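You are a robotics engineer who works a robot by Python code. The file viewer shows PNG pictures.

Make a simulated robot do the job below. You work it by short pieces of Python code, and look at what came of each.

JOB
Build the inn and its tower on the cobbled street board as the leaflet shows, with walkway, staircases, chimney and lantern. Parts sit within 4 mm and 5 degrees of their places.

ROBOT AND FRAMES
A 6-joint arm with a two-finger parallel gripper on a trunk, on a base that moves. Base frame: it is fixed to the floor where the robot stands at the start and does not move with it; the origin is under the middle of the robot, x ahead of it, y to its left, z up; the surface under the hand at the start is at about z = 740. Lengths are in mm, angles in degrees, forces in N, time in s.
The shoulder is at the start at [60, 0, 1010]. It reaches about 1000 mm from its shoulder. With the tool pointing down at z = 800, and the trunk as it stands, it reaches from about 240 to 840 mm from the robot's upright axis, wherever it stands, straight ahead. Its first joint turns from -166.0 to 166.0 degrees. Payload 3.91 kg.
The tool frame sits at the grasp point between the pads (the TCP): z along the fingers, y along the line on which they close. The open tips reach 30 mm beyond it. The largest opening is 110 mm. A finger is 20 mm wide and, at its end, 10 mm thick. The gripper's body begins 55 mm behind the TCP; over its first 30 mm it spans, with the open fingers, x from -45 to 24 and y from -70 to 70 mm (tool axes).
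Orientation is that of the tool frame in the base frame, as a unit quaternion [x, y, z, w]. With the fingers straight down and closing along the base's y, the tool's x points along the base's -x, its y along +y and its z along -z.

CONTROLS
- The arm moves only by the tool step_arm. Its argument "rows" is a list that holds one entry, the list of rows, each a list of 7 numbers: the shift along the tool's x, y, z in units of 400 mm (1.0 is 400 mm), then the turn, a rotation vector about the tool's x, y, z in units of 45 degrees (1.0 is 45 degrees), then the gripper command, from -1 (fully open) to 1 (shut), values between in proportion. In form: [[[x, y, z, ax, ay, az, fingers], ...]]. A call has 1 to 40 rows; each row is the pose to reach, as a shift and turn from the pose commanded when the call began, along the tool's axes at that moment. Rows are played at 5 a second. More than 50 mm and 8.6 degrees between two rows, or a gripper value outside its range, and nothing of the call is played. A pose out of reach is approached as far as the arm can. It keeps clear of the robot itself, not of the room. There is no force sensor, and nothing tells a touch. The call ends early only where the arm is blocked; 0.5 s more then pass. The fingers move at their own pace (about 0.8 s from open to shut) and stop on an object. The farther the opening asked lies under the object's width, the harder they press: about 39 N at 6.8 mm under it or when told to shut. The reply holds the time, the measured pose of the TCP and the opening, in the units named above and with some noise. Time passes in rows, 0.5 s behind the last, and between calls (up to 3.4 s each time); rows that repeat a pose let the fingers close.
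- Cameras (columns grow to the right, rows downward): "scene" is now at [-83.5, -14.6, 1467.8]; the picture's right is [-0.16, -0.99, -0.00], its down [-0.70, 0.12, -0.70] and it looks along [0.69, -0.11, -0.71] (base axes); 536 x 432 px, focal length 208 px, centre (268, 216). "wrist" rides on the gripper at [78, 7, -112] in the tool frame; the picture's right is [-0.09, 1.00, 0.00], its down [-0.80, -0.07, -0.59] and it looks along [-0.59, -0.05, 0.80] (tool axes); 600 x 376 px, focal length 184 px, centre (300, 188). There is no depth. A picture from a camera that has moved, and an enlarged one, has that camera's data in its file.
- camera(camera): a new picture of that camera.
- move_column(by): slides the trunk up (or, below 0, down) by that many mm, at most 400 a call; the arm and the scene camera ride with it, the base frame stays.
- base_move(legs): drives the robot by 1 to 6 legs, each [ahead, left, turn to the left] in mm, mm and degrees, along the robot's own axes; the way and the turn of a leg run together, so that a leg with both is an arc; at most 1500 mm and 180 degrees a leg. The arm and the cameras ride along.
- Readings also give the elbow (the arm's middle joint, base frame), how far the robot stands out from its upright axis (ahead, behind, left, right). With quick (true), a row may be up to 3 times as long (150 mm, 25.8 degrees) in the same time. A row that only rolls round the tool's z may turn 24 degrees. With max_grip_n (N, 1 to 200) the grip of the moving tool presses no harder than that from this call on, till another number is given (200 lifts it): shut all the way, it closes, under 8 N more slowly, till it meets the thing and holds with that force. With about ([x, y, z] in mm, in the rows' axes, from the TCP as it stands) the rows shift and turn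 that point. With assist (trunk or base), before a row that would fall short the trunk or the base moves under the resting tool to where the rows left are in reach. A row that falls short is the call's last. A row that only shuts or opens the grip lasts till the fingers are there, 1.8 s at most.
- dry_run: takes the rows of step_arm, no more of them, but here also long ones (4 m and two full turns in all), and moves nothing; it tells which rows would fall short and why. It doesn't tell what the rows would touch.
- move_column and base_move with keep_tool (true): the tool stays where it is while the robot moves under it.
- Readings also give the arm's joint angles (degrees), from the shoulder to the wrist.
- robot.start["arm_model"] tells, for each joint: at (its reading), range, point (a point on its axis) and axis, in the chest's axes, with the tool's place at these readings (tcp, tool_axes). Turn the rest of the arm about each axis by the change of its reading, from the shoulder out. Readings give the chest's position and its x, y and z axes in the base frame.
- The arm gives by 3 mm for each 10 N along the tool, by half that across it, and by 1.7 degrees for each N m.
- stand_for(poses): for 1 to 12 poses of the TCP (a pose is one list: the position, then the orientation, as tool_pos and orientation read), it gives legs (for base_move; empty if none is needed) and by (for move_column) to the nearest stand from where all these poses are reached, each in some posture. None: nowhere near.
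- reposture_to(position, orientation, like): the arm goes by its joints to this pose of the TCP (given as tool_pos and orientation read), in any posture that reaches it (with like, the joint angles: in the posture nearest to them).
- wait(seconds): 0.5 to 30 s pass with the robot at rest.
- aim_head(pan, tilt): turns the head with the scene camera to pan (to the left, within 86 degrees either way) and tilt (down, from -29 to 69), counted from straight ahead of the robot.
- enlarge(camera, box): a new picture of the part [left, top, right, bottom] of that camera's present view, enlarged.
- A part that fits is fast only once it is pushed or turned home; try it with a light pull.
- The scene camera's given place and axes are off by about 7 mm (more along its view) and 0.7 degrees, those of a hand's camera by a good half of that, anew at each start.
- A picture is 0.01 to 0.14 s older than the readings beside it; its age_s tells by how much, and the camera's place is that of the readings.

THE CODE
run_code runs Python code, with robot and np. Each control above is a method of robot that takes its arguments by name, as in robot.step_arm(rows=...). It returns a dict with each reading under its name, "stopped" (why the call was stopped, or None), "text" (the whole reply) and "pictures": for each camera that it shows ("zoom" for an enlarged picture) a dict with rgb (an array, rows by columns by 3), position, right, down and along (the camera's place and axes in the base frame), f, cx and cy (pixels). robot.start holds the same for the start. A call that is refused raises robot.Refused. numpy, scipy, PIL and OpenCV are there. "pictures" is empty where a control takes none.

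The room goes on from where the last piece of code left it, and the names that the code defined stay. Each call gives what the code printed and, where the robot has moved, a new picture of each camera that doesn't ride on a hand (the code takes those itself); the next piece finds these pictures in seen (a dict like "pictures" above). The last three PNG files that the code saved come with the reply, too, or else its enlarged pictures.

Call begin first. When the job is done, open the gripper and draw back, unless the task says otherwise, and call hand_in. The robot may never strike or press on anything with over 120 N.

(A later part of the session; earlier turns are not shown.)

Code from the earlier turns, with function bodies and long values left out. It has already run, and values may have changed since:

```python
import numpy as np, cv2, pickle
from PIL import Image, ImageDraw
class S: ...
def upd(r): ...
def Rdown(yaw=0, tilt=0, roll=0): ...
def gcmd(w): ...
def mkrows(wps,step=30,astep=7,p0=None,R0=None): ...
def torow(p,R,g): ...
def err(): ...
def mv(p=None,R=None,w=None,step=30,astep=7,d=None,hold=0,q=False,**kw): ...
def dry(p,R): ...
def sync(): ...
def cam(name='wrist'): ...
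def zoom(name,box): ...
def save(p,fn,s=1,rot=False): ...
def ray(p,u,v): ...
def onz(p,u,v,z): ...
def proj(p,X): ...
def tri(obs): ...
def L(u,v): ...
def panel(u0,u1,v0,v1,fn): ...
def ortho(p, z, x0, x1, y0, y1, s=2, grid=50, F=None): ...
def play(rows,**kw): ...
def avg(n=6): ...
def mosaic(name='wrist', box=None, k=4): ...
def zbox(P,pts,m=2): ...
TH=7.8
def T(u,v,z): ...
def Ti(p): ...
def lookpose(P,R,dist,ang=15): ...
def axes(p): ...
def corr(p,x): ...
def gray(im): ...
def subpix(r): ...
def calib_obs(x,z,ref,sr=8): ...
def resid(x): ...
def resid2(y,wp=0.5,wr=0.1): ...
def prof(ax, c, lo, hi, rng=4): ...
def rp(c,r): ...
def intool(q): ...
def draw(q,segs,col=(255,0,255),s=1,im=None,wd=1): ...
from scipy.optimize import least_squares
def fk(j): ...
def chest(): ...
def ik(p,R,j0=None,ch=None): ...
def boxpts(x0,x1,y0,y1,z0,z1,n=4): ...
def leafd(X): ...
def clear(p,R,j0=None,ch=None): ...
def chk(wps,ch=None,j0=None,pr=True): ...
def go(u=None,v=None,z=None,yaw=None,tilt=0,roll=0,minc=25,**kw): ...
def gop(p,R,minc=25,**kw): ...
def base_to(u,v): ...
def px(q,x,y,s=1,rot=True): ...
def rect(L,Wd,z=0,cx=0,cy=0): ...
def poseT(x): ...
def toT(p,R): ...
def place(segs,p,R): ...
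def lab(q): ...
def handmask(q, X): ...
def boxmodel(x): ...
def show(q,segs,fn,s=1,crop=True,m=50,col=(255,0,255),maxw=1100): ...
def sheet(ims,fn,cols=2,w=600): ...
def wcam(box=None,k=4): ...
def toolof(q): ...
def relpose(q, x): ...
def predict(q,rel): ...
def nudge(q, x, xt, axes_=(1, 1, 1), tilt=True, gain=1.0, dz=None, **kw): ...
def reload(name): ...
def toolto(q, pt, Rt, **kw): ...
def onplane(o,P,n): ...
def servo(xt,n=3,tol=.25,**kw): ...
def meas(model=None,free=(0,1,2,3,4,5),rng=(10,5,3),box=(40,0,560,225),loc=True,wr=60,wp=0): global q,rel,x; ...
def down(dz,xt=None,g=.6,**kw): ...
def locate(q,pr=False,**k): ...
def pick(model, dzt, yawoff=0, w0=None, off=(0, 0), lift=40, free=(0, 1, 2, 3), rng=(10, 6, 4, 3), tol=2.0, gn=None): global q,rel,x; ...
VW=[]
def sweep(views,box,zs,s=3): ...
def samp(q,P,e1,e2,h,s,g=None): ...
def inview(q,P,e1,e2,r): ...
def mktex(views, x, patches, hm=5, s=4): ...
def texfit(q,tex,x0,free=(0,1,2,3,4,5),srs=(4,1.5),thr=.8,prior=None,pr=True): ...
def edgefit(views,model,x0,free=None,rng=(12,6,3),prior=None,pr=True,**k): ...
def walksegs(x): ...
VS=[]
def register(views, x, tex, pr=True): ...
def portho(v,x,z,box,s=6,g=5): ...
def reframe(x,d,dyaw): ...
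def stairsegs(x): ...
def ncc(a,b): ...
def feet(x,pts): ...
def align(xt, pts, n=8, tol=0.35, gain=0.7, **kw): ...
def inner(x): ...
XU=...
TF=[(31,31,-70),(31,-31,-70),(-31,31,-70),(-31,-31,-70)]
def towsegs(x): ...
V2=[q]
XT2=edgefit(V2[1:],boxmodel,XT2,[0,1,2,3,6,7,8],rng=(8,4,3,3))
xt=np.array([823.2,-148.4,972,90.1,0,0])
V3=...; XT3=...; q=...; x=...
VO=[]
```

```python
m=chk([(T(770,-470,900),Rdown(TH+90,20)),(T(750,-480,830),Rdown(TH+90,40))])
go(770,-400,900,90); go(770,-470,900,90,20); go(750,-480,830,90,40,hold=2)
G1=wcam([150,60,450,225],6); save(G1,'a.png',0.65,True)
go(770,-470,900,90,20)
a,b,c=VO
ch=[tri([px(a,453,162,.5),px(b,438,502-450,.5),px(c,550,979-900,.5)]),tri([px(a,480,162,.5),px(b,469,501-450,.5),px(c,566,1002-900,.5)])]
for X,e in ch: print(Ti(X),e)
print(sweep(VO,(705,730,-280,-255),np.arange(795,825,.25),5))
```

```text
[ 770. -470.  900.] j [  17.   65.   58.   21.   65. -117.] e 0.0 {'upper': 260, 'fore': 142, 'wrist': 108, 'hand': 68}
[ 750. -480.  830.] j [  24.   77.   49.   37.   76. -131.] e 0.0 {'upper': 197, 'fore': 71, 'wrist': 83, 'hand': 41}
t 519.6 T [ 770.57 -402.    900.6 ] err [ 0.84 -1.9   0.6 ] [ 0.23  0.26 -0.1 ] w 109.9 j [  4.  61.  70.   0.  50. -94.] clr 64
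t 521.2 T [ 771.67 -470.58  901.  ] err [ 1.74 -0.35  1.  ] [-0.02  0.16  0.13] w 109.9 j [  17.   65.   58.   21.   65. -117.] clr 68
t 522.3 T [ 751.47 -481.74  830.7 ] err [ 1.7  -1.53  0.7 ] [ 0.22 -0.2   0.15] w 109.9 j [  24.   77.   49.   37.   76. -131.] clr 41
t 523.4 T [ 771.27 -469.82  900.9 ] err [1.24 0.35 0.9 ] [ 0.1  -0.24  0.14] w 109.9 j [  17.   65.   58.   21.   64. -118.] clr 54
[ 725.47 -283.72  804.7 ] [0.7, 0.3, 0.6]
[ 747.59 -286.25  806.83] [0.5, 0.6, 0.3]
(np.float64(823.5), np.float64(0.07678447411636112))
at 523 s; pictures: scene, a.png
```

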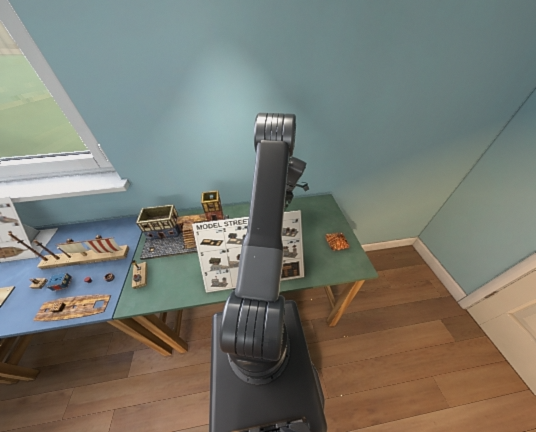

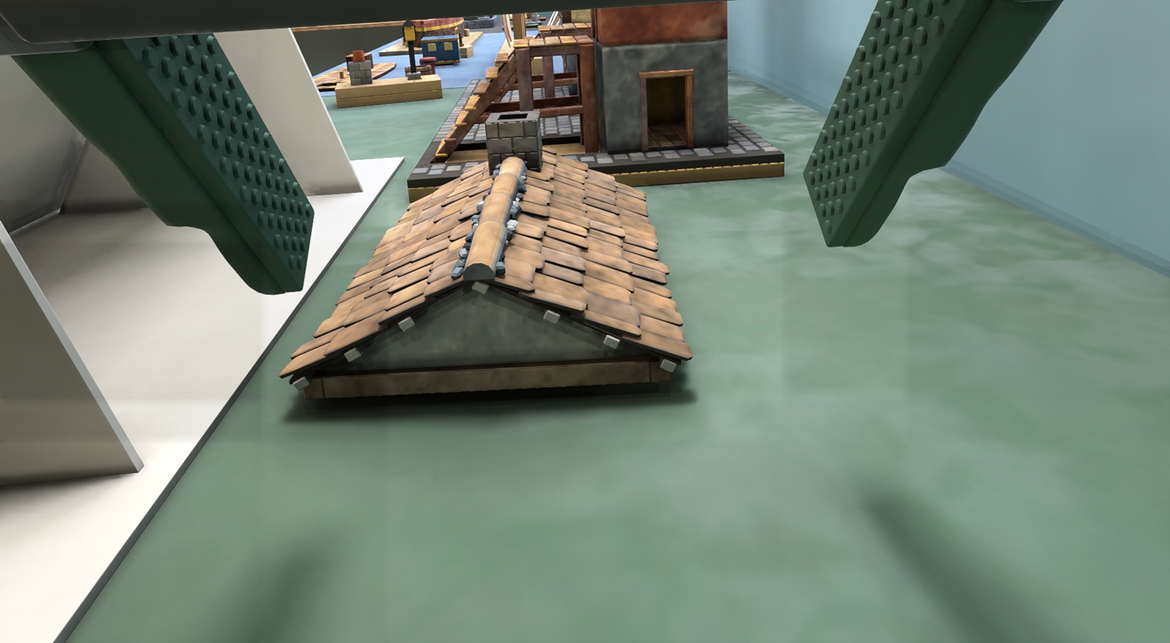

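```python
src19=r'''
def crop(q,pts,m=10,s=1):
    a,b,c,d=[int(v) for v in zbox(q,pts,m)]
    w={k:v for k,v in q.items() if k not in('lab','g')}; w['rgb']=np.ascontiguousarray(q['rgb'][b:d,a:c]); w['cx']=q['cx']-a; w['cy']=q['cy']-b
    if s!=1:
        w['rgb']=cv2.resize(w['rgb'],None,fx=s,fy=s,interpolation=cv2.INTER_CUBIC); w['cx']*=s; w['cy']*=s; w['f']=q['f']*s
    return w
def planeobs(views,x,patches,ref=0,hm=4,s=4,sr=3,thr=.75):
    p,R=poseT(x[:6]); h=int(hm*s); m=int(sr*s); O=[]
    for k,(P,e1,e2) in enumerate(patches):
        Pw=p+R@np.array(P,float); e1=R@np.array(e1,float); e2=R@np.array(e2,float); n=np.cross(e1,e2)
        ok=[i for i,v in enumerate(views) if inview(v,Pw,e1,e2,hm+sr) and n@(v['position']-Pw)/np.linalg.norm(v['position']-Pw)>.35]
        if len(ok)<2: continue
        r=ref if ref in ok else ok[0]; t=samp(views[r],Pw,e1,e2,h,s); L=[(r,k,*proj(views[r],Pw))]
        if t.std()<4: continue
        for i in ok:
            if i==r: continue
            o=subpix(cv2.matchTemplate(samp(views[i],Pw,e1,e2,h+m,s),t,cv2.TM_CCOEFF_NORMED))
            if o and o[2]>thr: L.append((i,k,*proj(views[i],Pw+e1*(o[0]-m)/s+e2*(o[1]-m)/s)))
        if len(L)>=2: O+=L
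    return np.array(O)
def bundle(views,O,sig):
    vi=O[:,0].astype(int); ks,ki=np.unique(O[:,1].astype(int),return_inverse=True)
    def pts(z):
        o=np.zeros((len(O),3)); d=np.zeros((len(O),3)); V=[]
        for i,v in enumerate(views):
            w=corr({k:v[k] for k in('position','right','down','along','f','cx','cy')},z[6*i:6*i+6]); s=vi==i; V.append(w)
            dd=w['along'][None]+np.outer((O[s,2]-w['cx'])/w['f'],w['right'])+np.outer((O[s,3]-w['cy'])/w['f'],w['down'])
            d[s]=dd/np.linalg.norm(dd,axis=1)[:,None]; o[s]=w['position']
        M=np.eye(3)-d[:,:,None]*d[:,None,:]; A=np.zeros((len(ks),3,3)); b=np.zeros((len(ks),3))
        np.add.at(A,ki,M); np.add.at(b,ki,np.einsum('nij,nj->ni',M,o)); X=np.linalg.solve(A,b[...,None])[...,0]
        return X,np.einsum('nij,nj->ni',M,X[ki]-o),V
    z=np.zeros(6*len(views)); W=np.concatenate([[1/a]*3+[1/b]*3 for a,b in sig])
    for c in (.6,.15):
        def res(z):
            r=pts(z)[1].ravel(); return np.r_[np.sign(r)*c*np.sqrt(np.log1p((r/c)**2))/.25,z*W]
        z=least_squares(res,z).x
    X,r,V=pts(z); out=[]
    for v,w in zip(views,V): u=dict(v); u.update(w); out.append(u)
    e=np.zeros(len(ks)); np.maximum.at(e,ki,np.linalg.norm(r,axis=1))
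    print('BA obs',np.bincount(vi),'med %.3f'%np.median(np.linalg.norm(r,axis=1)),'shift',[np.round(np.linalg.norm(z[6*i:6*i+3]),1) for i in range(len(views))])
    return out,ks,X,e,np.bincount(ki)
'''
open('h.py','a').write(src19); exec(src19)
xo=np.array([731.5,-337,790,83.5,0,0])   # x along the ridge, toward the stub
sheet([portho(v,xo,z,(-95,95,-70,70),3,10) for v in (VO[0],) for z in (0,-32)]+[portho(VO[2],xo,0,(-95,95,-70,70),3,10)],'a.png',3,420)
sheet([np.rot90(crop(v,[T(736+a,-295+b,806) for a in(-20,20) for b in(-20,20)])['rgb'],2) for v in VO+[G1,V2[2],V3[1]]],'b.png',3,300)
```

```text
at 523 s; pictures: a.png, b.png
```

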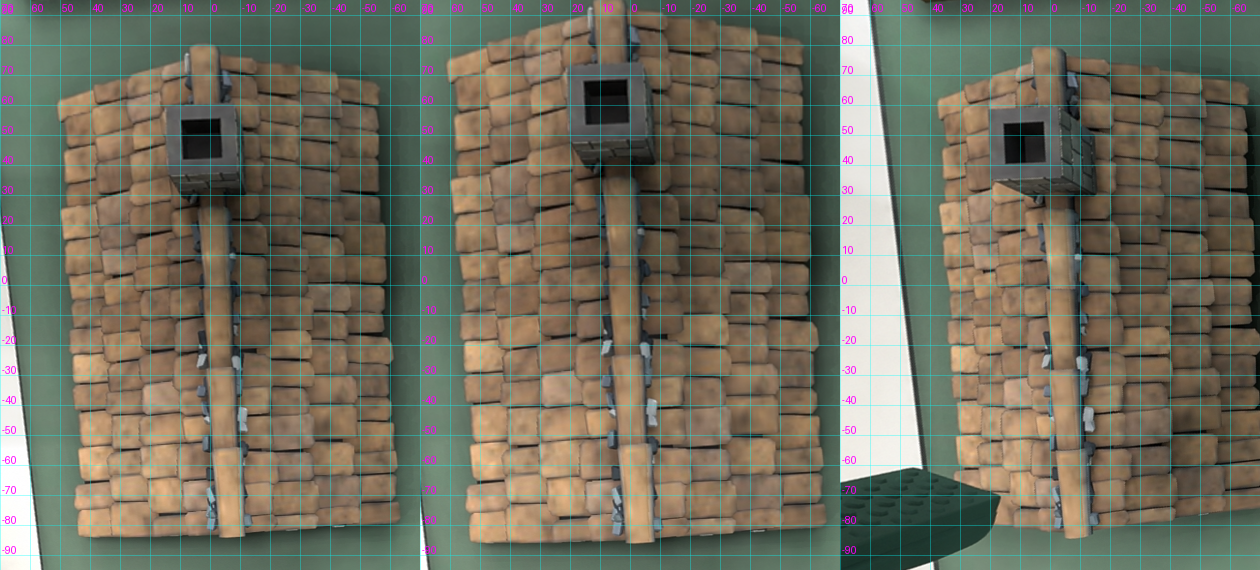

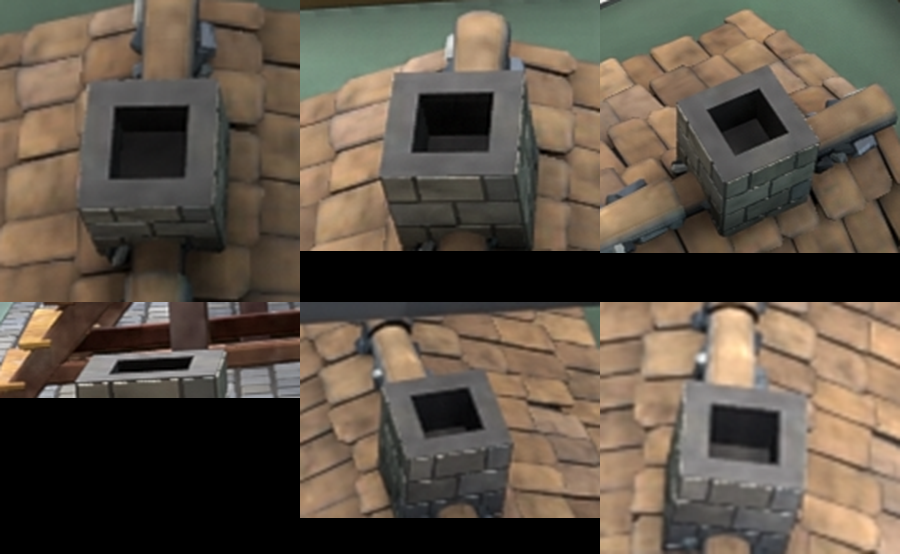

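```python
xo=reframe(xo,(-2,-2.5,0),3.2); print(xo)
al=np.radians(28)
def roofpat(xs,ys,z0=-2.,al=al):
    P=[]
    for a in xs:
        for b in ys:
            if abs(b)<9 or (abs(b)<18 and 27<a<62): continue
            sg=np.sign(b); P.append(((a,b,z0-abs(b)*np.tan(al)),(1,0,0),(0,np.cos(al),-sg*np.sin(al))))
    return P
RP=roofpat(np.arange(-74,75,5),np.arange(-50,51,5))
VV=VO+[V2[2],V3[1],VS[1],VS[2],VS[3],G1]
O=planeobs(VV,xo,RP,0,hm=5,sr=4)
sig=[(.3,.08),(.4,.08),(.6,.08),(.2,.05),(.3,.05),(.6,.08),(.6,.08),(.6,.08),(.6,.1)]
VV,ks,X,e,cnt=bundle(VV,O,sig)
p,R=poseT(xo); Xl=(X-p)@R; good=(e<.3)&(cnt>=4); print(good.sum())
for sg in(1,-1):
    s=good&(Xl[:,1]*sg>0); A=np.c_[Xl[s,0],Xl[s,1],np.ones(s.sum())]; c=np.linalg.lstsq(A,Xl[s,2],rcond=None)[0]; print(sg,s.sum(),np.round(c,4),np.std(A@c-Xl[s,2]))
def stub(x):
    p,R=poseT(x[:6]); return place(rect(x[6],x[6])+rect(x[7],x[7]),p,R)
xs=edgefit(VV[:5]+VV[6:8],stub,[736,-296.5,805.7,86.7,0,0,22.3,13],[0,1,2,3,6,7],rng=(8,5,3,2),n=12)
print(R.T@(T(*xs[:3])-p))
sheet([show(v,stub(xs),None,4,m=20) for v in VV[:5]+VV[6:7]],'a.png',3,330)
```

```text
[ 733.76 -339.27  790.     86.7     0.      0.  ]
BA obs [511 495 464  85 178 129 238 458   1] med 0.095 shift [np.float64(0.3), np.float64(0.4), np.float64(0.5), np.float64(0.2), np.float64(0.2), np.float64(1.0), np.float64(0.9), np.float64(1.8), np.float64(0.5)]
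351
1 167 [-0.   -0.54 -3.21] 0.4760431728663665
-1 184 [ 0.    0.53 -4.81] 0.39640488197152224
fit [ 735.96 -294.56  803.78   86.21    0.      0.     22.58   12.51] n [96, 96, 95, 43, 96, 0, 95] med px 0.32 
[44.76  0.37 13.78]
at 523 s; pictures: a.png
```

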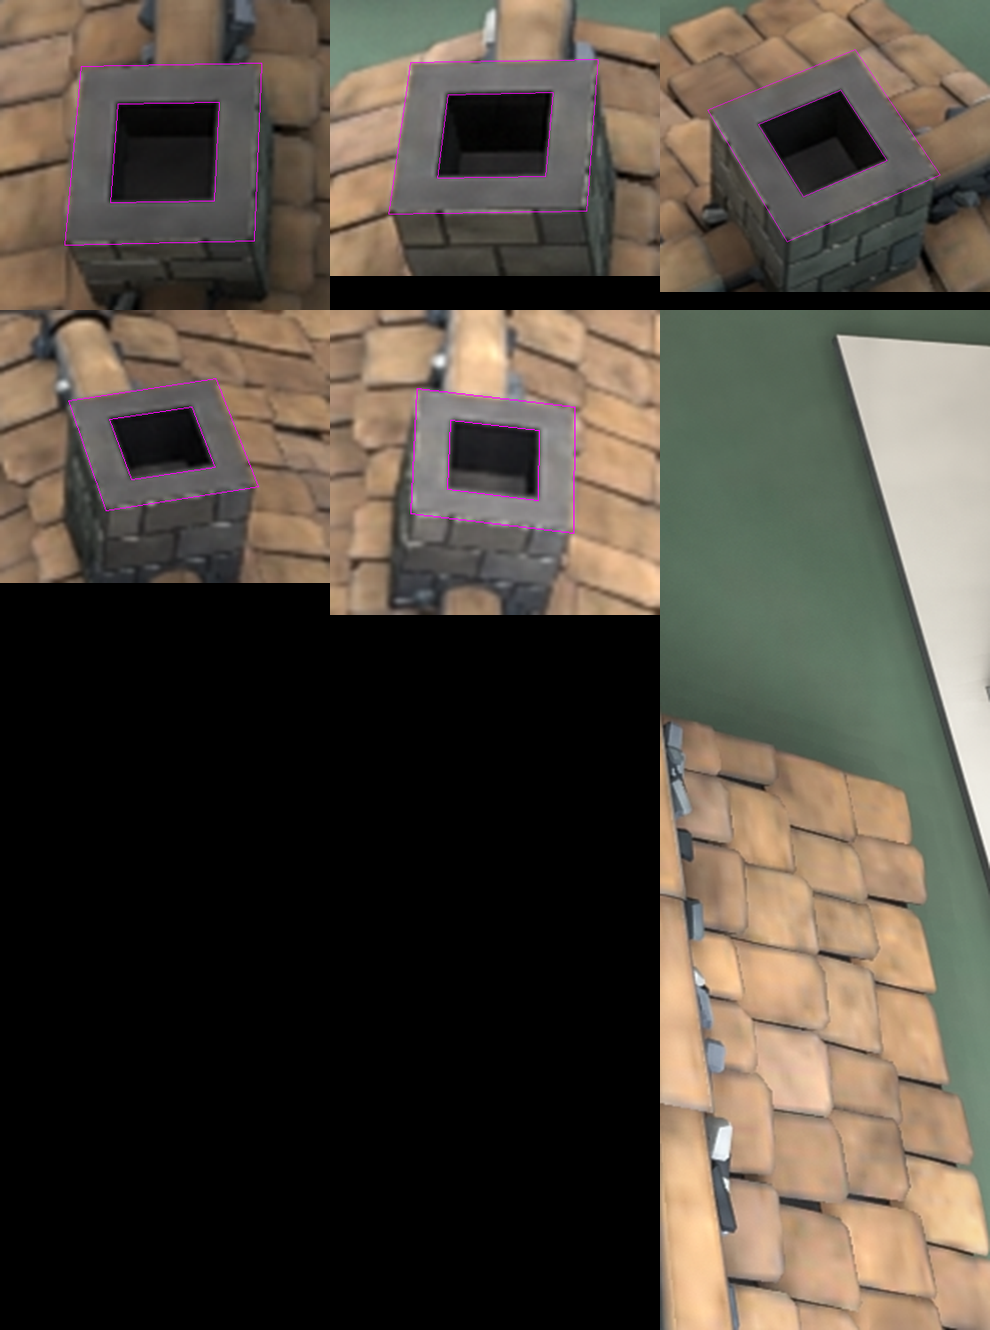

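```python
for sg in(1,-1):
    s=good&(Xl[:,1]*sg>0); A=np.c_[Xl[s,0],Xl[s,1],np.ones(s.sum())]; c=np.linalg.lstsq(A,Xl[s,2],rcond=None)[0]; print(sg,np.degrees(c[0]/c[1]))
xo2=reframe(xo,(.4,.37,0),0)
def face(v,x,xpl,y0=-65,y1=65,z0=-52,z1=20,s=8):
    p,R=poseT(x[:6]); ys=y1-(np.arange(int((y1-y0)*s))+.5)/s; zs=z1-(np.arange(int((z1-z0)*s))+.5)/s
    Z,Y=np.meshgrid(zs,ys,indexing='ij'); uv=proj(v,np.stack([np.full_like(Y,xpl),Y,Z],-1)@R.T+p).astype(np.float32)
    I=Image.fromarray(cv2.convertScaleAbs(cv2.remap(v['rgb'],uv[...,0]-.5,uv[...,1]-.5,cv2.INTER_CUBIC),alpha=1.6)); D=ImageDraw.Draw(I,'RGBA')
    for y in range(-60,61,10): D.line([((y1-y)*s,0),((y1-y)*s,I.height)],fill=(0,255,255,70)); D.text(((y1-y)*s+2,2),str(y),fill=(255,0,255))
    for z in range(-50,21,5): D.line([(0,(z1-z)*s),(I.width,(z1-z)*s)],fill=(0,255,255,70)); D.text((2,(z1-z)*s-11),str(z),fill=(255,0,255))
    return I
g1=edgefit([G1],stub,xs,[0,2],rng=(6,4,3),n=12); print(g1[:3]-xs[:3])
sheet([face(G1,xo2,-74.2,z1=-15),face(VV[5],xo2,-74.2,z1=-15),face(VV[3],xo2,74.2,z1=-15),face(VV[4],xo2,74.2,z1=-15),face(VW[2],xo2,74.2,z1=-15)],'a.png',1,1040)
```

```text
1 0.37725969127444664
-1 0.28509426174292923
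fit [ 735.7  -294.56  803.07   86.21    0.      0.     22.58   12.51] n [94] med px 0.27 
[-0.27  0.   -0.71]
at 523 s; pictures: a.png
```

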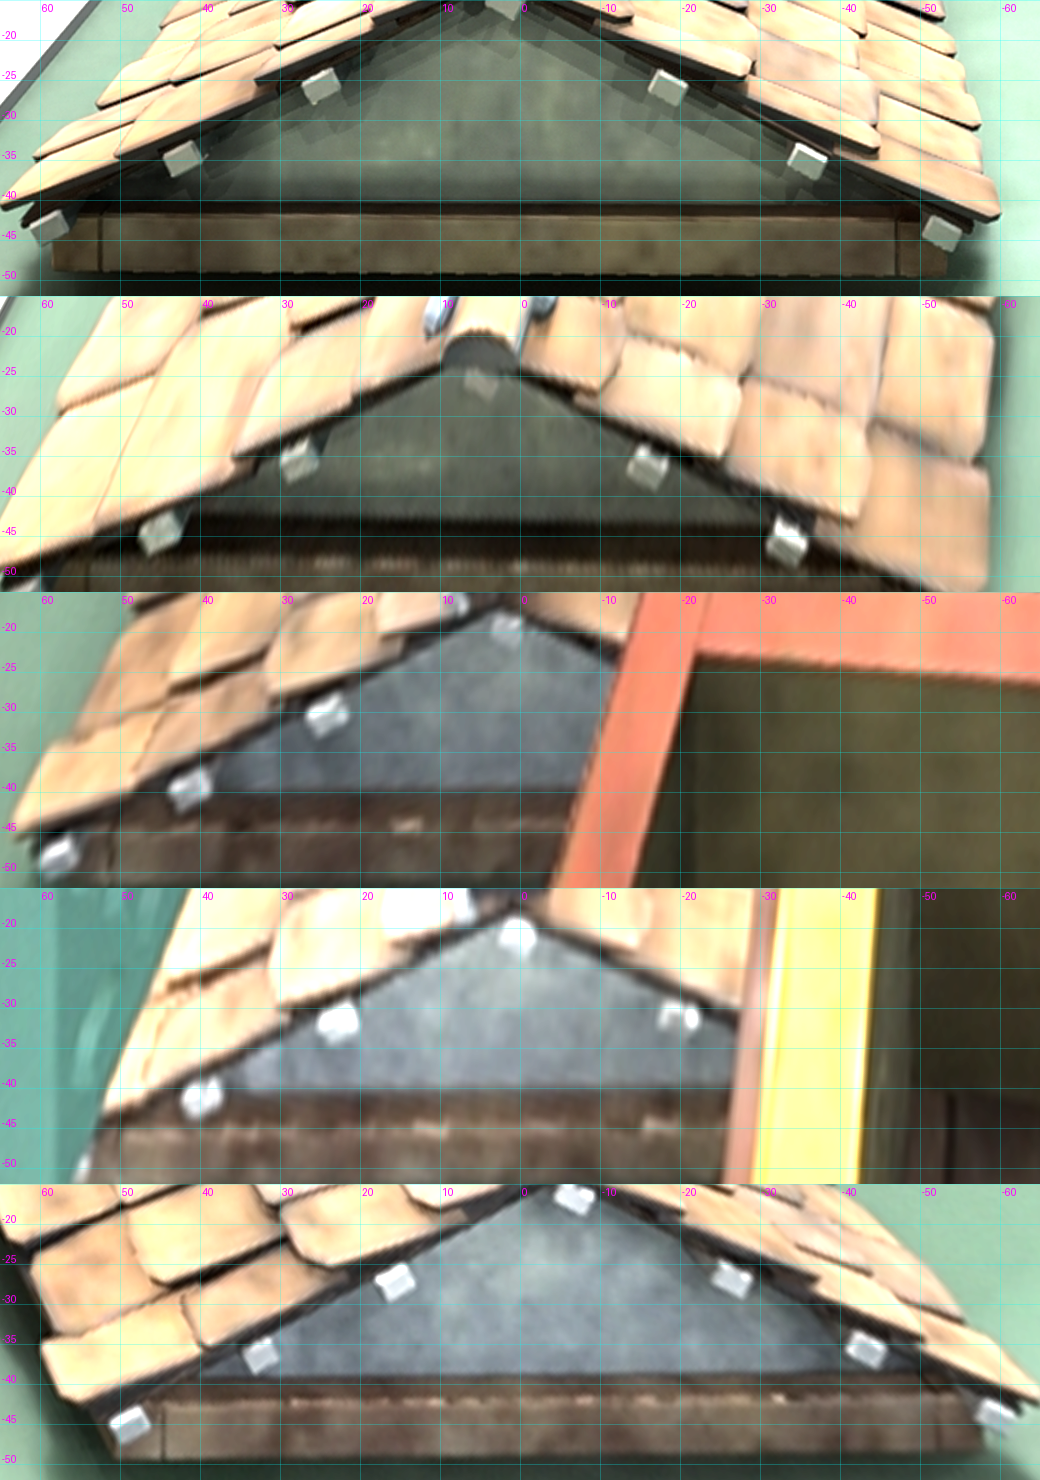

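```python
G1c=dict(G1); G1c['position']=G1['position']-T(*(g1[:3]-xs[:3]))
p,R=poseT(xo2)
def fo(v,vc,xpl,y,z): uv=proj(v,p+R@np.array([xpl,y,z])); return (vc,uv[0],uv[1])
def t3(o): X,e=tri(o); return R.T@(X-p),e
Rg={2:[(42.3,-34.5),(45.2,-45.3)],1:[(25,-25.6),(27.7,-36.3)],-1:[(-18.3,-25.7),(-16,-36.5)],-2:[(-35.8,-34.9),(-33.3,-45.8)]}
for k,(a,b) in Rg.items(): print('R',k,*t3([fo(G1,G1c,-74.2,*a),fo(VV[5],VV[5],-74.2,*b)]))
Lg={2:[(41.4,-39.8),(40,-41.3),(32.6,-36.5)],1:[(24.2,-30.6),(22.8,-31.8),(15.8,-27.3)],0:[(1.7,-19.8),(.3,-21.2),(-6.6,-16.7)],-1:[None,(-19.7,-31.5),(-26.3,-26.8)],3:[(57.8,-48),None,(48.9,-45)]}
for k,L_ in Lg.items(): print('L',k,*t3([fo(v,v,74.2,*a) for v,a in zip((VV[3],VV[4],VW[2]),L_) if a]))
for v in (G1,VV[5],VV[3],VV[4],VW[2]): print(R.T@(v['position']-p))
print('frame L',*t3([fo(VV[3],VV[3],74.2,51.3,-44.3),fo(VW[2],VW[2],74.2,44.6,-42)]))
print('frame R',*t3([fo(G1,G1c,-74.2,52.5,-41.7),fo(VV[5],VV[5],-74.2,54.2,-48.5)]))
```

```text
R 2 [-82.04  38.8  -29.59] [0.3, 0.3]
R 1 [-82.06  22.23 -21.03] [0.2, 0.2]
R -1 [-82.15 -19.17 -21.05] [0.1, 0.1]
R -2 [-82.22 -35.72 -29.77] [0.2, 0.2]
L 2 [ 81.79  36.97 -28.96] [0.1, 0.1, 0.2]
L 1 [ 81.51  20.43 -20.31] [0.0, 0.1, 0.1]
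L 0 [81.53 -1.36 -9.93] [0.1, 0.1, 0.1]
L -1 [ 81.44 -20.72 -20.  ] [0.0, 0.0]
L 3 [ 81.73  52.83 -37.18] [0.2, 0.2]
[-271.08  -31.8    72.15]
[-210.32  -71.28  227.89]
[300.44 -93.1  288.6 ]
[312.7  -52.91 349.24]
[359.61 192.35 239.5 ]
frame L [ 79.94  47.67 -36.13] [0.2, 0.2]
frame R [-79.37  49.74 -38.04] [0.3, 0.3]
at 523 s; pictures: none, as the robot has not moved
```

```python
xo3=reframe(xo2,(-.2,.55,0),-.55); print(xo3)
p3,R3=poseT(xo3); Xl3=(X-p3)@R3
RP3=[(tuple(Xl3[i]),RP[k][1],RP[k][2]) for i,k in enumerate(ks) if e_[i]<.3 and cnt[i]>=3] if 'e_' in globals() else None
gd=good|((cnt>=3)&False)
RP3=[(tuple(Xl3[i]),RP[k][1],RP[k][2]) for i,k in enumerate(ks) if gd[i]]
TR=mktex([VV[0],VV[1]],xo3,RP3,hm=5); print(len(TR['pat']))
def roofsegs(x):
    return place(rect(22.6,22.6,13.8,44.55,-.1)+rect(135.3,85.6,-48)+[((-82,0,-1.5),(82,0,-1.5))],*poseT(x[:6]))
g=Ti(p3+R3@np.array([44.55,0,0]))
m=chk([(T(g[0],g[1],z),Rdown(TH+xo3[3])) for z in (900,850,814)])
go(770,-400,900,90,w=46); go(g[0],g[1],900,xo3[3]); go(z=846,hold=2,minc=20)
q=wcam(); x=texfit(q,TR,xo3,(0,1,2,3)); print(x[:3]-xo3[:3])
show(q,roofsegs(x),'a.png',1,m=100)
```

```text
[ 732.85 -339.02  790.     86.15    0.      0.  ]
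351
[ 735.84 -294.57  900.  ] j [ -7.  57.  79.  -0.  44. -79.] e 0.0 {'upper': 293, 'fore': 101, 'wrist': 76, 'hand': 34}
[ 735.84 -294.57  850.  ] j [ -7.  63.  78.  -0.  39. -79.] e 0.0 {'upper': 267, 'fore': 69, 'wrist': 69, 'hand': 28}
[ 735.84 -294.57  814.  ] j [ -7.  67.  77.  -0.  36. -79.] e 0.0 {'upper': 246, 'fore': 49, 'wrist': 65, 'hand': 24}
t 524.5 T [ 771.   -399.63  899.  ] err [ 0.94  0.5  -1.  ] [-0.23 -0.26 -0.1 ] w 45.7 j [  3.  61.  70.  -0.  49. -93.] clr 68
t 526.4 T [ 736.15 -294.43  899.  ] err [ 0.29  0.18 -1.  ] [ 0.17 -0.16  0.35] w 45.7 j [ -7.  57.  79.   0.  44. -79.] clr 34
t 527.3 T [ 735.98 -295.72  845.3 ] err [ 0.29 -1.12 -0.7 ] [ 0.17 -0.16  0.35] w 45.7 j [ -7.  63.  78.   0.  39. -79.] clr 28
tex [ 732.69 -338.86  788.87   86.07    0.      0.  ] n 264 med px 0.22
[-0.16  0.16 -1.13]
at 527 s; pictures: scene, a.png
```

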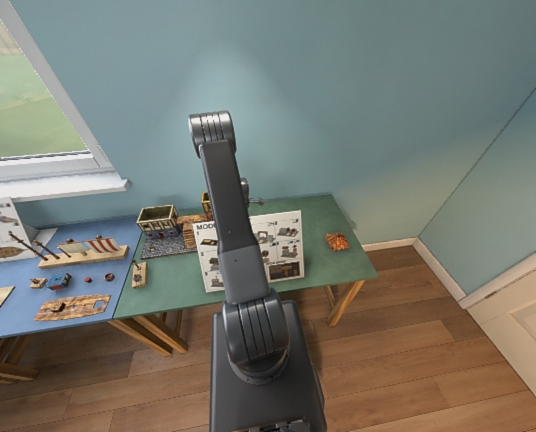

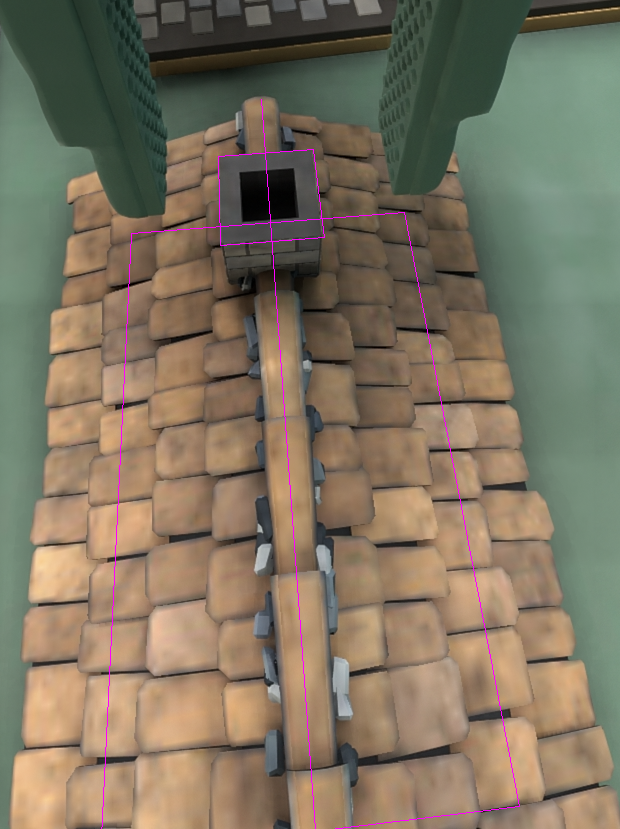

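```python
TR=mktex([q],x,RP3,hm=5)
pick(TR,25,0,off=(44.55,0),lift=25)
print(toT(*toolof(q)))
show(q,roofsegs(x),'a.png',1,m=100)
```

```text
t 528.6 T [ 733.42 -294.46  815.4 ] err [-0.2  -0.12 -0.18] [ 0.08 -0.08  0.03] w 45.7 j [ -7.  66.  77.   0.  36. -79.] clr 22
tex [ 733.31 -340.73  789.7    86.13    0.      0.  ] n 220 med px 0.16
before closing [0.36 0.05 0.29]
tex [ 733.18 -341.45  789.59   86.01    0.      0.  ] n 229 med px 0.15
closed [45.22  0.   25.71] 21.5 roll 0.03 pitch -0.12
t 532.1 T [ 734.22 -294.57  842.  ] err [ 0.6  -0.12  1.42] [ 0.08  0.08 -0.05] w 21.5 j [ -7.  64.  78.   0.  38. -79.] clr 25
  x [ 731.53 -338.85  814.19   85.96    0.02    0.12] n 229 rel [45.23 -0.01 25.69] pitch -0.10 w 21.5 cmd-act [-1.25 -0.58  0.61]
[ 734.88 -293.79  839.96  -94.19   -0.12   -0.12]
at 532 s; pictures: scene, a.png
```

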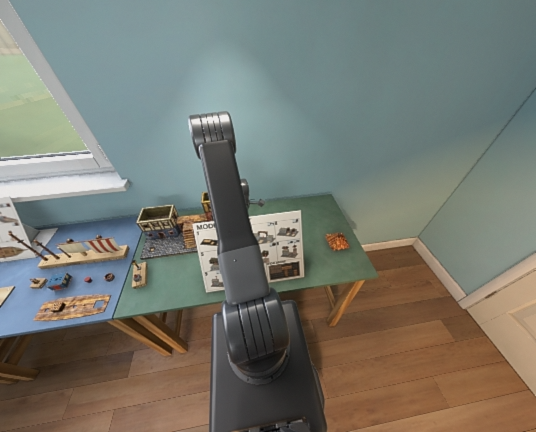

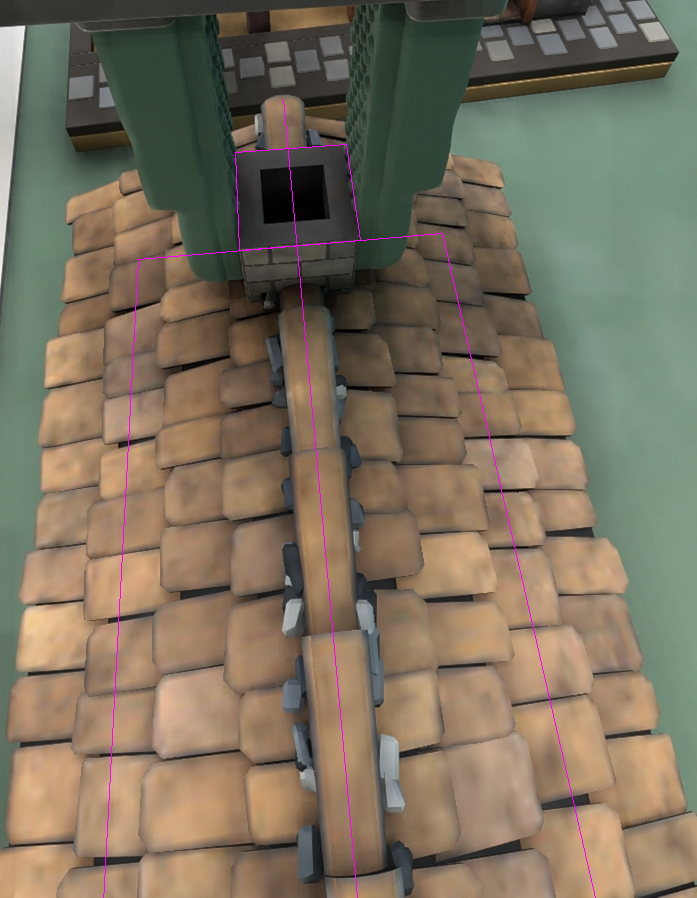

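```python
go(745,-295,900,minc=20); go(z=1140,step=25); go(680,-290,1150,0,astep=5); go(640,-280,1150,-90,astep=5)
base_to(115,50)
go(760,75,1100,-90); go(823.6,75.5,1020,hold=2); meas(TR)
print(q.get('n'))
RF=[(68,43,-48),(68,-43,-48),(-68,43,-48),(-68,-43,-48)]
xt=np.array([823.65,120.1,950,-90.18,0,0]); servo(xt,1,model=TR)
xt[2]=939; m=align(xt,RF,tol=.45,model=TR); print(q.get('n'))
show(q,list(roofsegs(x))+list(inner(XU)),'a.png',1,crop=False)
```

```text
t 533.2 T [ 746.28 -295.62  900.5 ] err [ 1.36 -0.44  0.5 ] [ 0.08  0.08 -0.05] w 21.5 j [ -7.  58.  77.   0.  45. -79.] clr 34
t 535.6 T [ 746.22 -296.82 1139.9 ] err [ 1.46 -1.64 -0.1 ] [ 0.08  0.08 -0.05] w 21.5 j [ -7.  38.  68.   0.  74. -79.] clr 47
t 539.6 T [ 681.76 -289.91 1151.8 ] err [1.73 0.33 1.8 ] [-0.13  0.22  0.11] w 21.5 j [-8. 30. 80.  0. 71.  8.] clr 115
t 543.8 T [ 641.78 -280.39 1148.6 ] err [ 1.82 -0.15 -1.4 ] [-0.1   0.24 -0.1 ] w 21.5 j [-10.  25.  86.   0.  68. 100.] clr 114
base [ 113.75   51.54 1124.  ] 7.9202464502193735 None tool [ 631.29   70.37 1149.2 ]
t 547.6 T [ 760.17   74.72 1099.6 ] err [ 0.21 -0.25 -0.4 ] [-0.33  0.14  0.07] w 21.5 j [-8. 43. 66. -0. 71. 99.] clr 186
t 548.8 T [ 824.27   76.95 1020.8 ] err [0.47 1.52 0.8 ] [-0.25  0.06  0.07] w 21.5 j [-8. 56. 55. -0. 68. 98.] clr 195
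  x [825.01 122.05 994.61 -89.75  -0.03   0.12] n 217 rel [45.35 -0.   25.71] pitch -0.16 w 21.5 cmd-act [-1.54 -1.28 -0.48]
61
  nudge [ -1.76  -1.96 -44.64] [ 0.04 -0.11 -0.43]
  x [822.68 118.98 950.2  -90.27  -0.09   0.05] n 215 rel [45.36  0.01 25.74] pitch -0.13 w 21.5 cmd-act [-0.51 -0.18 -0.75]
  off [-0.97 -1.12  0.2  -0.09 -0.09  0.05]
  nudge [  0.71   0.76 -11.25] [ 0.07 -0.03  0.06]
  x [823.98 119.43 938.49 -90.27  -0.08   0.11] n 217 rel [45.35  0.01 25.74] pitch -0.14 w 21.5 cmd-act [-1.12  0.12 -0.29]
  nudge [-0.21  0.45 -0.05] [ 0.07 -0.07  0.06]
  x [823.44 120.32 938.29 -90.26   0.08  -0.12] n 215 rel [45.35  0.02 25.74] pitch -0.14 w 21.5 cmd-act [-0.7  -0.25 -0.01]
  aligned: max 0.35 [-0.11  0.29 -0.71]
189
at 552 s; pictures: scene, a.png
```

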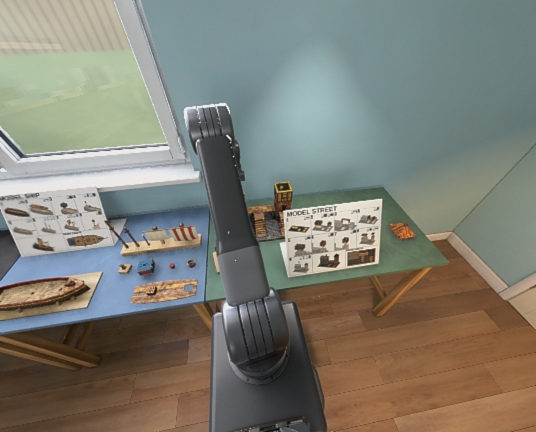

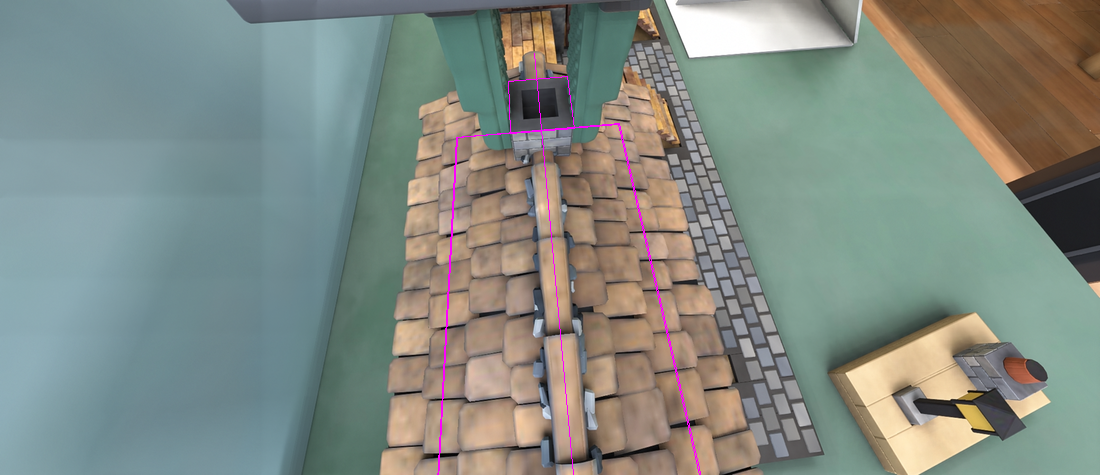

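```python
for i in range(5):
    a=down(2.2,model=TR)
    if a<1.0: break
show(q,list(roofsegs(x)),'a.png',.6,m=100)
```

```text
x [823.53 120.66 936.31 -90.26   0.11  -0.09] n 214 rel [45.35  0.   25.72] pitch -0.15 w 21.5 cmd-act [-0.82 -0.59 -0.19]
  down 2.2 -> 1.98
  x [823.09 120.07 934.46 -90.27   0.11  -0.18] n 214 rel [45.35  0.   25.72] pitch -0.15 w 21.5 cmd-act [-0.33 -0.   -0.55]
  down 2.2 -> 1.85
  x [823.24 120.66 932.3  -90.27   0.1   -0.15] n 215 rel [45.35  0.   25.73] pitch -0.15 w 21.5 cmd-act [-0.49 -0.6  -0.6 ]
  down 2.2 -> 2.16
  x [823.36 120.41 931.73 -90.27   0.13  -0.04] n 215 rel [45.35  0.01 25.74] pitch -0.14 w 21.5 cmd-act [-0.66 -0.32 -2.21]
  down 2.2 -> 0.57
at 555 s; pictures: scene, a.png
```

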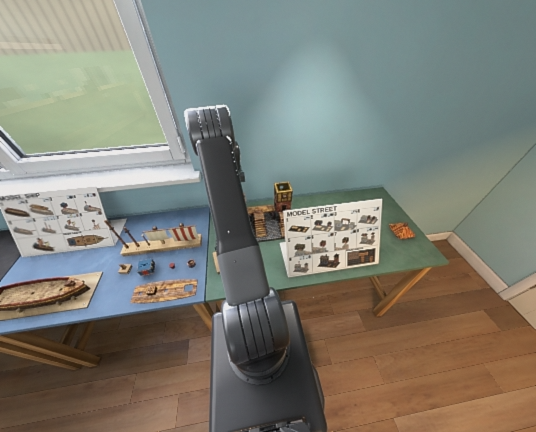

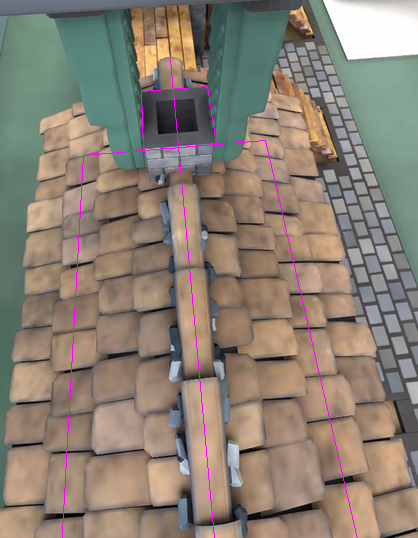

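```python
down(1.5,model=TR)
mv(d=[0,0,3],q=True); mv(w=46,hold=4,q=True); go(z=1020,step=15,hold=2)
q=locate(wcam([40,0,560,225]),True); x=texfit(q,TR,x); XR=x.copy()
show(q,list(roofsegs(x)),'a.png',1,m=100)
go(760,75,1100,-45); go(620,50,1140,0,w=110)
base_to(110,-720)
VT=[]
go(620,-745,1080,0); go(630,-745,900,0,hold=2); VT.append(wcam())
go(620,-745,890,85,hold=2); VT.append(wcam())
go(620,-745,890,160,hold=2); VT.append(wcam())
go(620,-745,900,80); go(620,-745,900,0); go(620,-745,890,-90,hold=2); VT.append(wcam())
sheet([np.rot90(crop(v,[T(620+a,-745+b,z) for a in(-60,60) for b in(-60,60) for z in (742,810)])['rgb'],2) for v in VT],'b.png',2,550)
```

```text
x [823.39 120.37 931.7  -90.27   0.16  -0.04] n 216 rel [45.35  0.01 25.75] pitch -0.15 w 21.5 cmd-act [-0.69 -0.28 -3.67]
  down 1.5 -> 0.04
t 559.1 T [ 823.93   72.25 1021.1 ] err [ 1.91 -2.25  1.1 ] [-0.09  0.14 -0.04] w 46.4 j [-8. 56. 56.  0. 68. 98.] clr 195
loc n 249 d [-1.28 -1.62 -0.39] [ 0.06 -0.01  0.  ] med px 0.05
tex [823.53 120.28 931.82 -90.3    0.13   0.09] n 262 med px 0.23
t 561.0 T [ 760.24   75.93 1101.5 ] err [0.11 0.95 1.5 ] [-0.4  -0.11  0.  ] w 46.4 j [-9. 43. 66. -0. 71. 54.] clr 167
t 562.8 T [ 620.22   50.7  1142.1 ] err [0.12 0.72 2.1 ] [0.11 0.12 0.11] w 110.3 j [-8. 24. 89.  0. 66.  8.] clr 128
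base [ 110.41 -718.53 1123.8 ] 7.97290156592383 None tool [ 617.01 -722.12 1142.  ]
t 567.8 T [ 619.83 -741.28 1079.5 ] err [-0.67  3.66 -0.5 ] [-0.1  -0.24  0.11] w 110.3 j [-5. 30. 93. -0. 57.  5.] clr 148
t 569.7 T [ 631.68 -742.5   900.  ] err [1.32 2.71 0.  ] [-0.21 -0.24  0.11] w 110.3 j [-5. 51. 96. -0. 33.  5.] clr 130
t 572.7 T [ 620.85 -741.92  889.6 ] err [ 0.43  3.16 -0.4 ] [ 0.08  0.08 -0.21] w 110.3 j [ -5.  52.  98.   0.  31. -80.] clr 124
t 576.2 T [ 621.1  -742.36  889.3 ] err [ 0.73  2.76 -0.7 ] [-0.34  0.04 -0.2 ] w 110.3 j [  -5.   52.   98.   -1.   30. -154.] clr 124
t 579.0 T [ 620.8  -743.03  899.5 ] err [ 0.53  2.06 -0.5 ] [-0.32  0.01 -0.23] w 110.3 j [ -5.  50.  98.  -1.  32. -74.] clr 125
t 581.8 T [ 620.2  -742.24  898.2 ] err [-0.17  2.76 -1.8 ] [-0.35  0.09 -0.35] w 110.3 j [-5. 50. 98. -0. 32.  6.] clr 125
t 584.9 T [ 619.68 -742.37  888.7 ] err [-0.67  2.56 -1.3 ] [-0.31 -0.18 -0.1 ] w 110.3 j [-5. 52. 98. -1. 30. 96.] clr 100
at 585 s; pictures: scene, a.png, b.png
```

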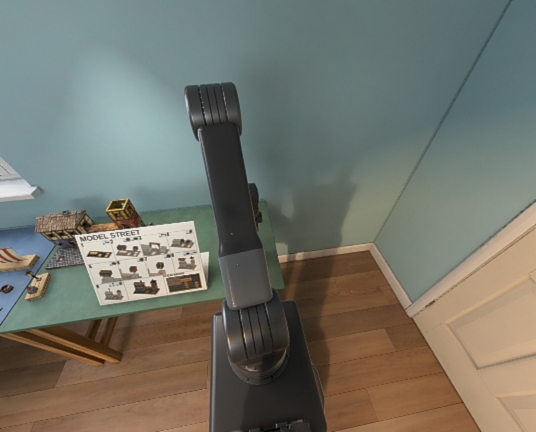

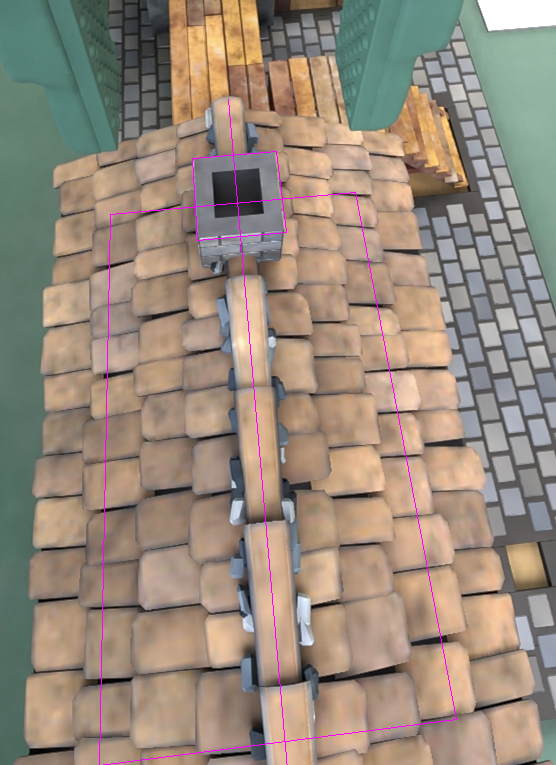

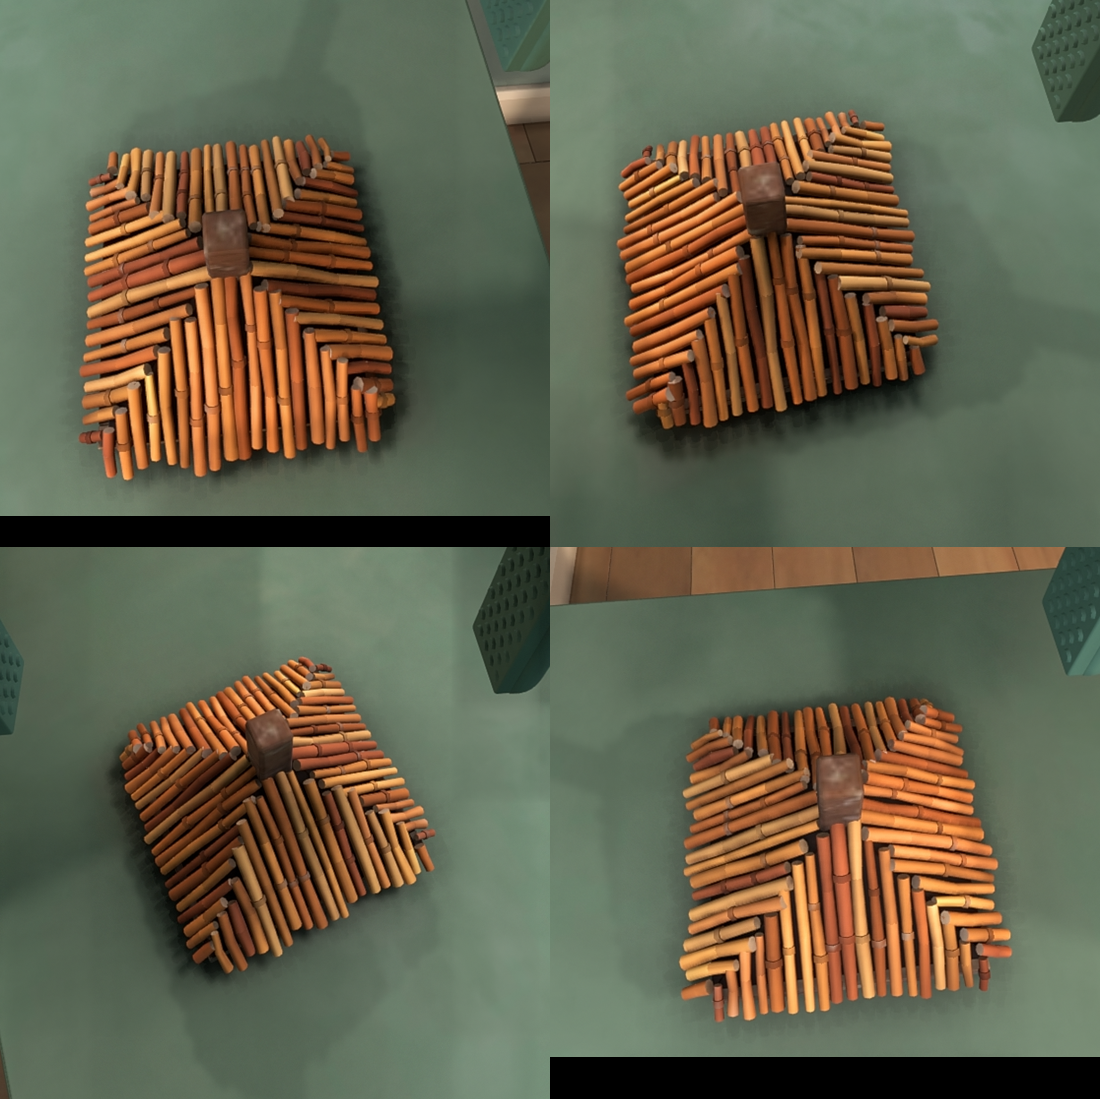

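```python
cr=[crop(v,[T(620+a,-745+b,z) for a in(-60,60) for b in(-60,60) for z in (742,810)]) for v in VT]
def cp_(i,x_,y_):
    s=550/cr[i]['rgb'].shape[1]; return px(cr[i],x_-550*(i%2),y_-547*(i//2),s)
Xf,e=tri([cp_(0,225,231),cp_(1,762,184),cp_(2,269,730),cp_(3,840,773)]); print(Ti(Xf),e)
def fin(x): return place(rect(x[6],x[6]),*poseT(x[:6]))
xf=edgefit(VT,fin,np.r_[Ti(Xf),-1,0,0,10.5],[0,1,2,3,6],rng=(5,3,2),n=12,vfree=.5)
sheet([portho(v,xf,z,(-55,55,-55,55),4,10) for v,z in zip(VT,(-55,)*4)],'a.png',2,440)
sheet([show(v,fin(xf),None,6,m=15) for v in VT],'b.png',4,250)
```

```text
[ 613.43 -735.93  810.82] [0.8, 0.4, 0.8, 1.3]
fit [ 613.82 -735.52  810.54   -0.73    0.      0.     11.47] n [45, 45, 47, 40] med px 0.40 dv [0.42 0.41 0.42 0.43]
at 585 s; pictures: a.png, b.png
```

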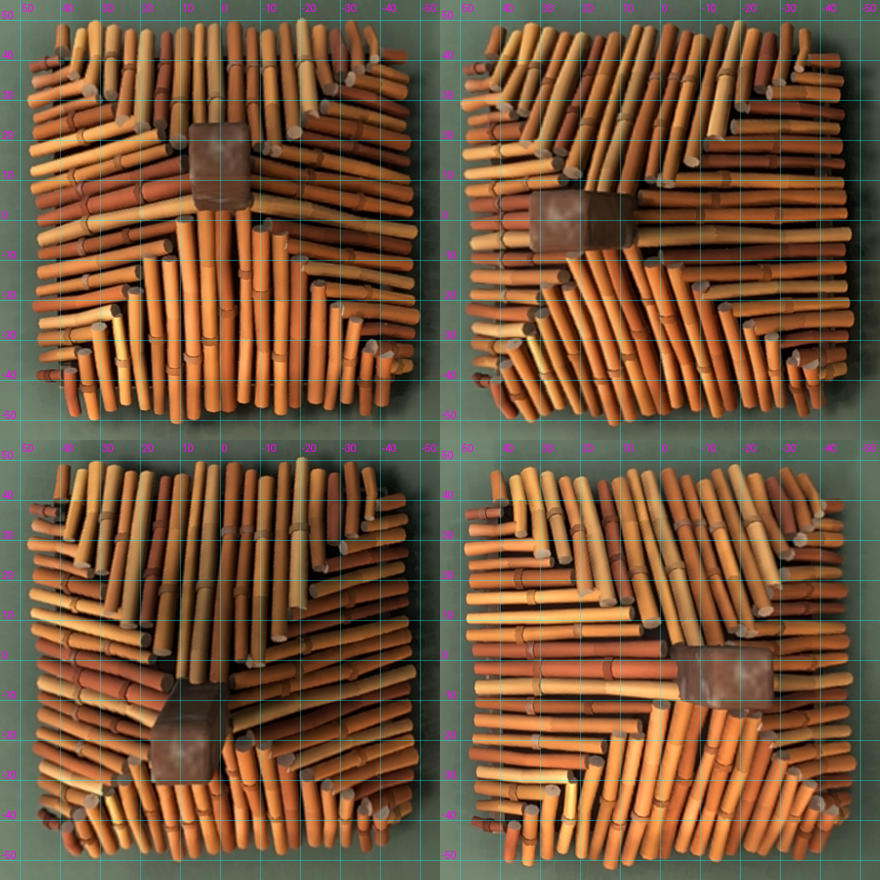

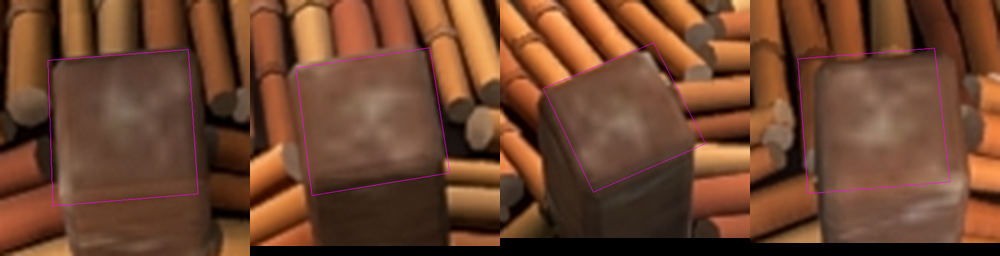

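```python
go(620,-745,900,0); go(620,-760,900,90); go(614,-800,860,90,25); go(614,-820,815,90,48,hold=2); GT=[wcam([200,70,400,220],6)]
go(640,-790,880,120,25); go(680,-765,870,158,25); go(690,-766,818,158,42,hold=2); GT.append(wcam([200,70,400,220],6))
go(660,-755,900,150,10); go(620,-745,900,90)
sheet([np.rot90(v['rgb'],2)[200:750] for v in GT],'a.png',1,1200)
```

```text
t 588.0 T [ 618.63 -744.14  898.9 ] err [-1.47  0.66 -1.1 ] [-0.11 -0.12  0.11] w 110.3 j [-5. 50. 98. -0. 32.  5.] clr 100
t 590.9 T [ 619.61 -759.11  899.5 ] err [-0.51  0.82 -0.5 ] [ 0.01 -0.16  0.07] w 110.3 j [ -3.  50.  98.   0.  32. -87.] clr 130
t 592.2 T [ 615.51 -797.92  859.  ] err [ 1.21  2.27 -1.  ] [-0.11 -0.07 -0.01] w 110.3 j [  14.   58.   87.   34.   46. -131.] clr 203
t 594.2 T [ 615.77 -816.62  815.9 ] err [1.29 3.58 0.9 ] [-0.12 -0.34  0.13] w 110.3 j [  25.   72.   75.   47.   67. -148.] clr 256
t 596.0 T [ 641.43 -788.45  880.1 ] err [1.21 1.73 0.1 ] [-0.33 -0.02 -0.1 ] w 110.3 j [   9.   60.   79.   22.   60. -143.] clr 216
t 597.8 T [ 680.39 -764.11  868.8 ] err [ 0.27  0.94 -1.2 ] [-0.06  0.03  0.1 ] w 110.3 j [   2.   66.   68.    9.   70. -164.] clr 169
t 598.9 T [ 688.77 -762.63  816.2 ] err [-1.67  3.17 -1.8 ] [ 0.03 -0.46  0.02] w 110.3 j [   3.   79.   50.   12.   90. -166.] clr 168
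t 601.0 T [ 660.34 -753.59  898.5 ] err [ 0.14  1.44 -1.5 ] [ 0.27 -0.    0.08] w 110.3 j [  -1.   55.   84.    7.   50. -154.] clr 155
t 603.2 T [ 619.78 -742.38  899.8 ] err [-0.57  2.56 -0.2 ] [-0.15 -0.17 -0.1 ] w 110.3 j [ -5.  50.  98.  -0.  32. -85.] clr 129
at 603 s; pictures: scene, a.png
```

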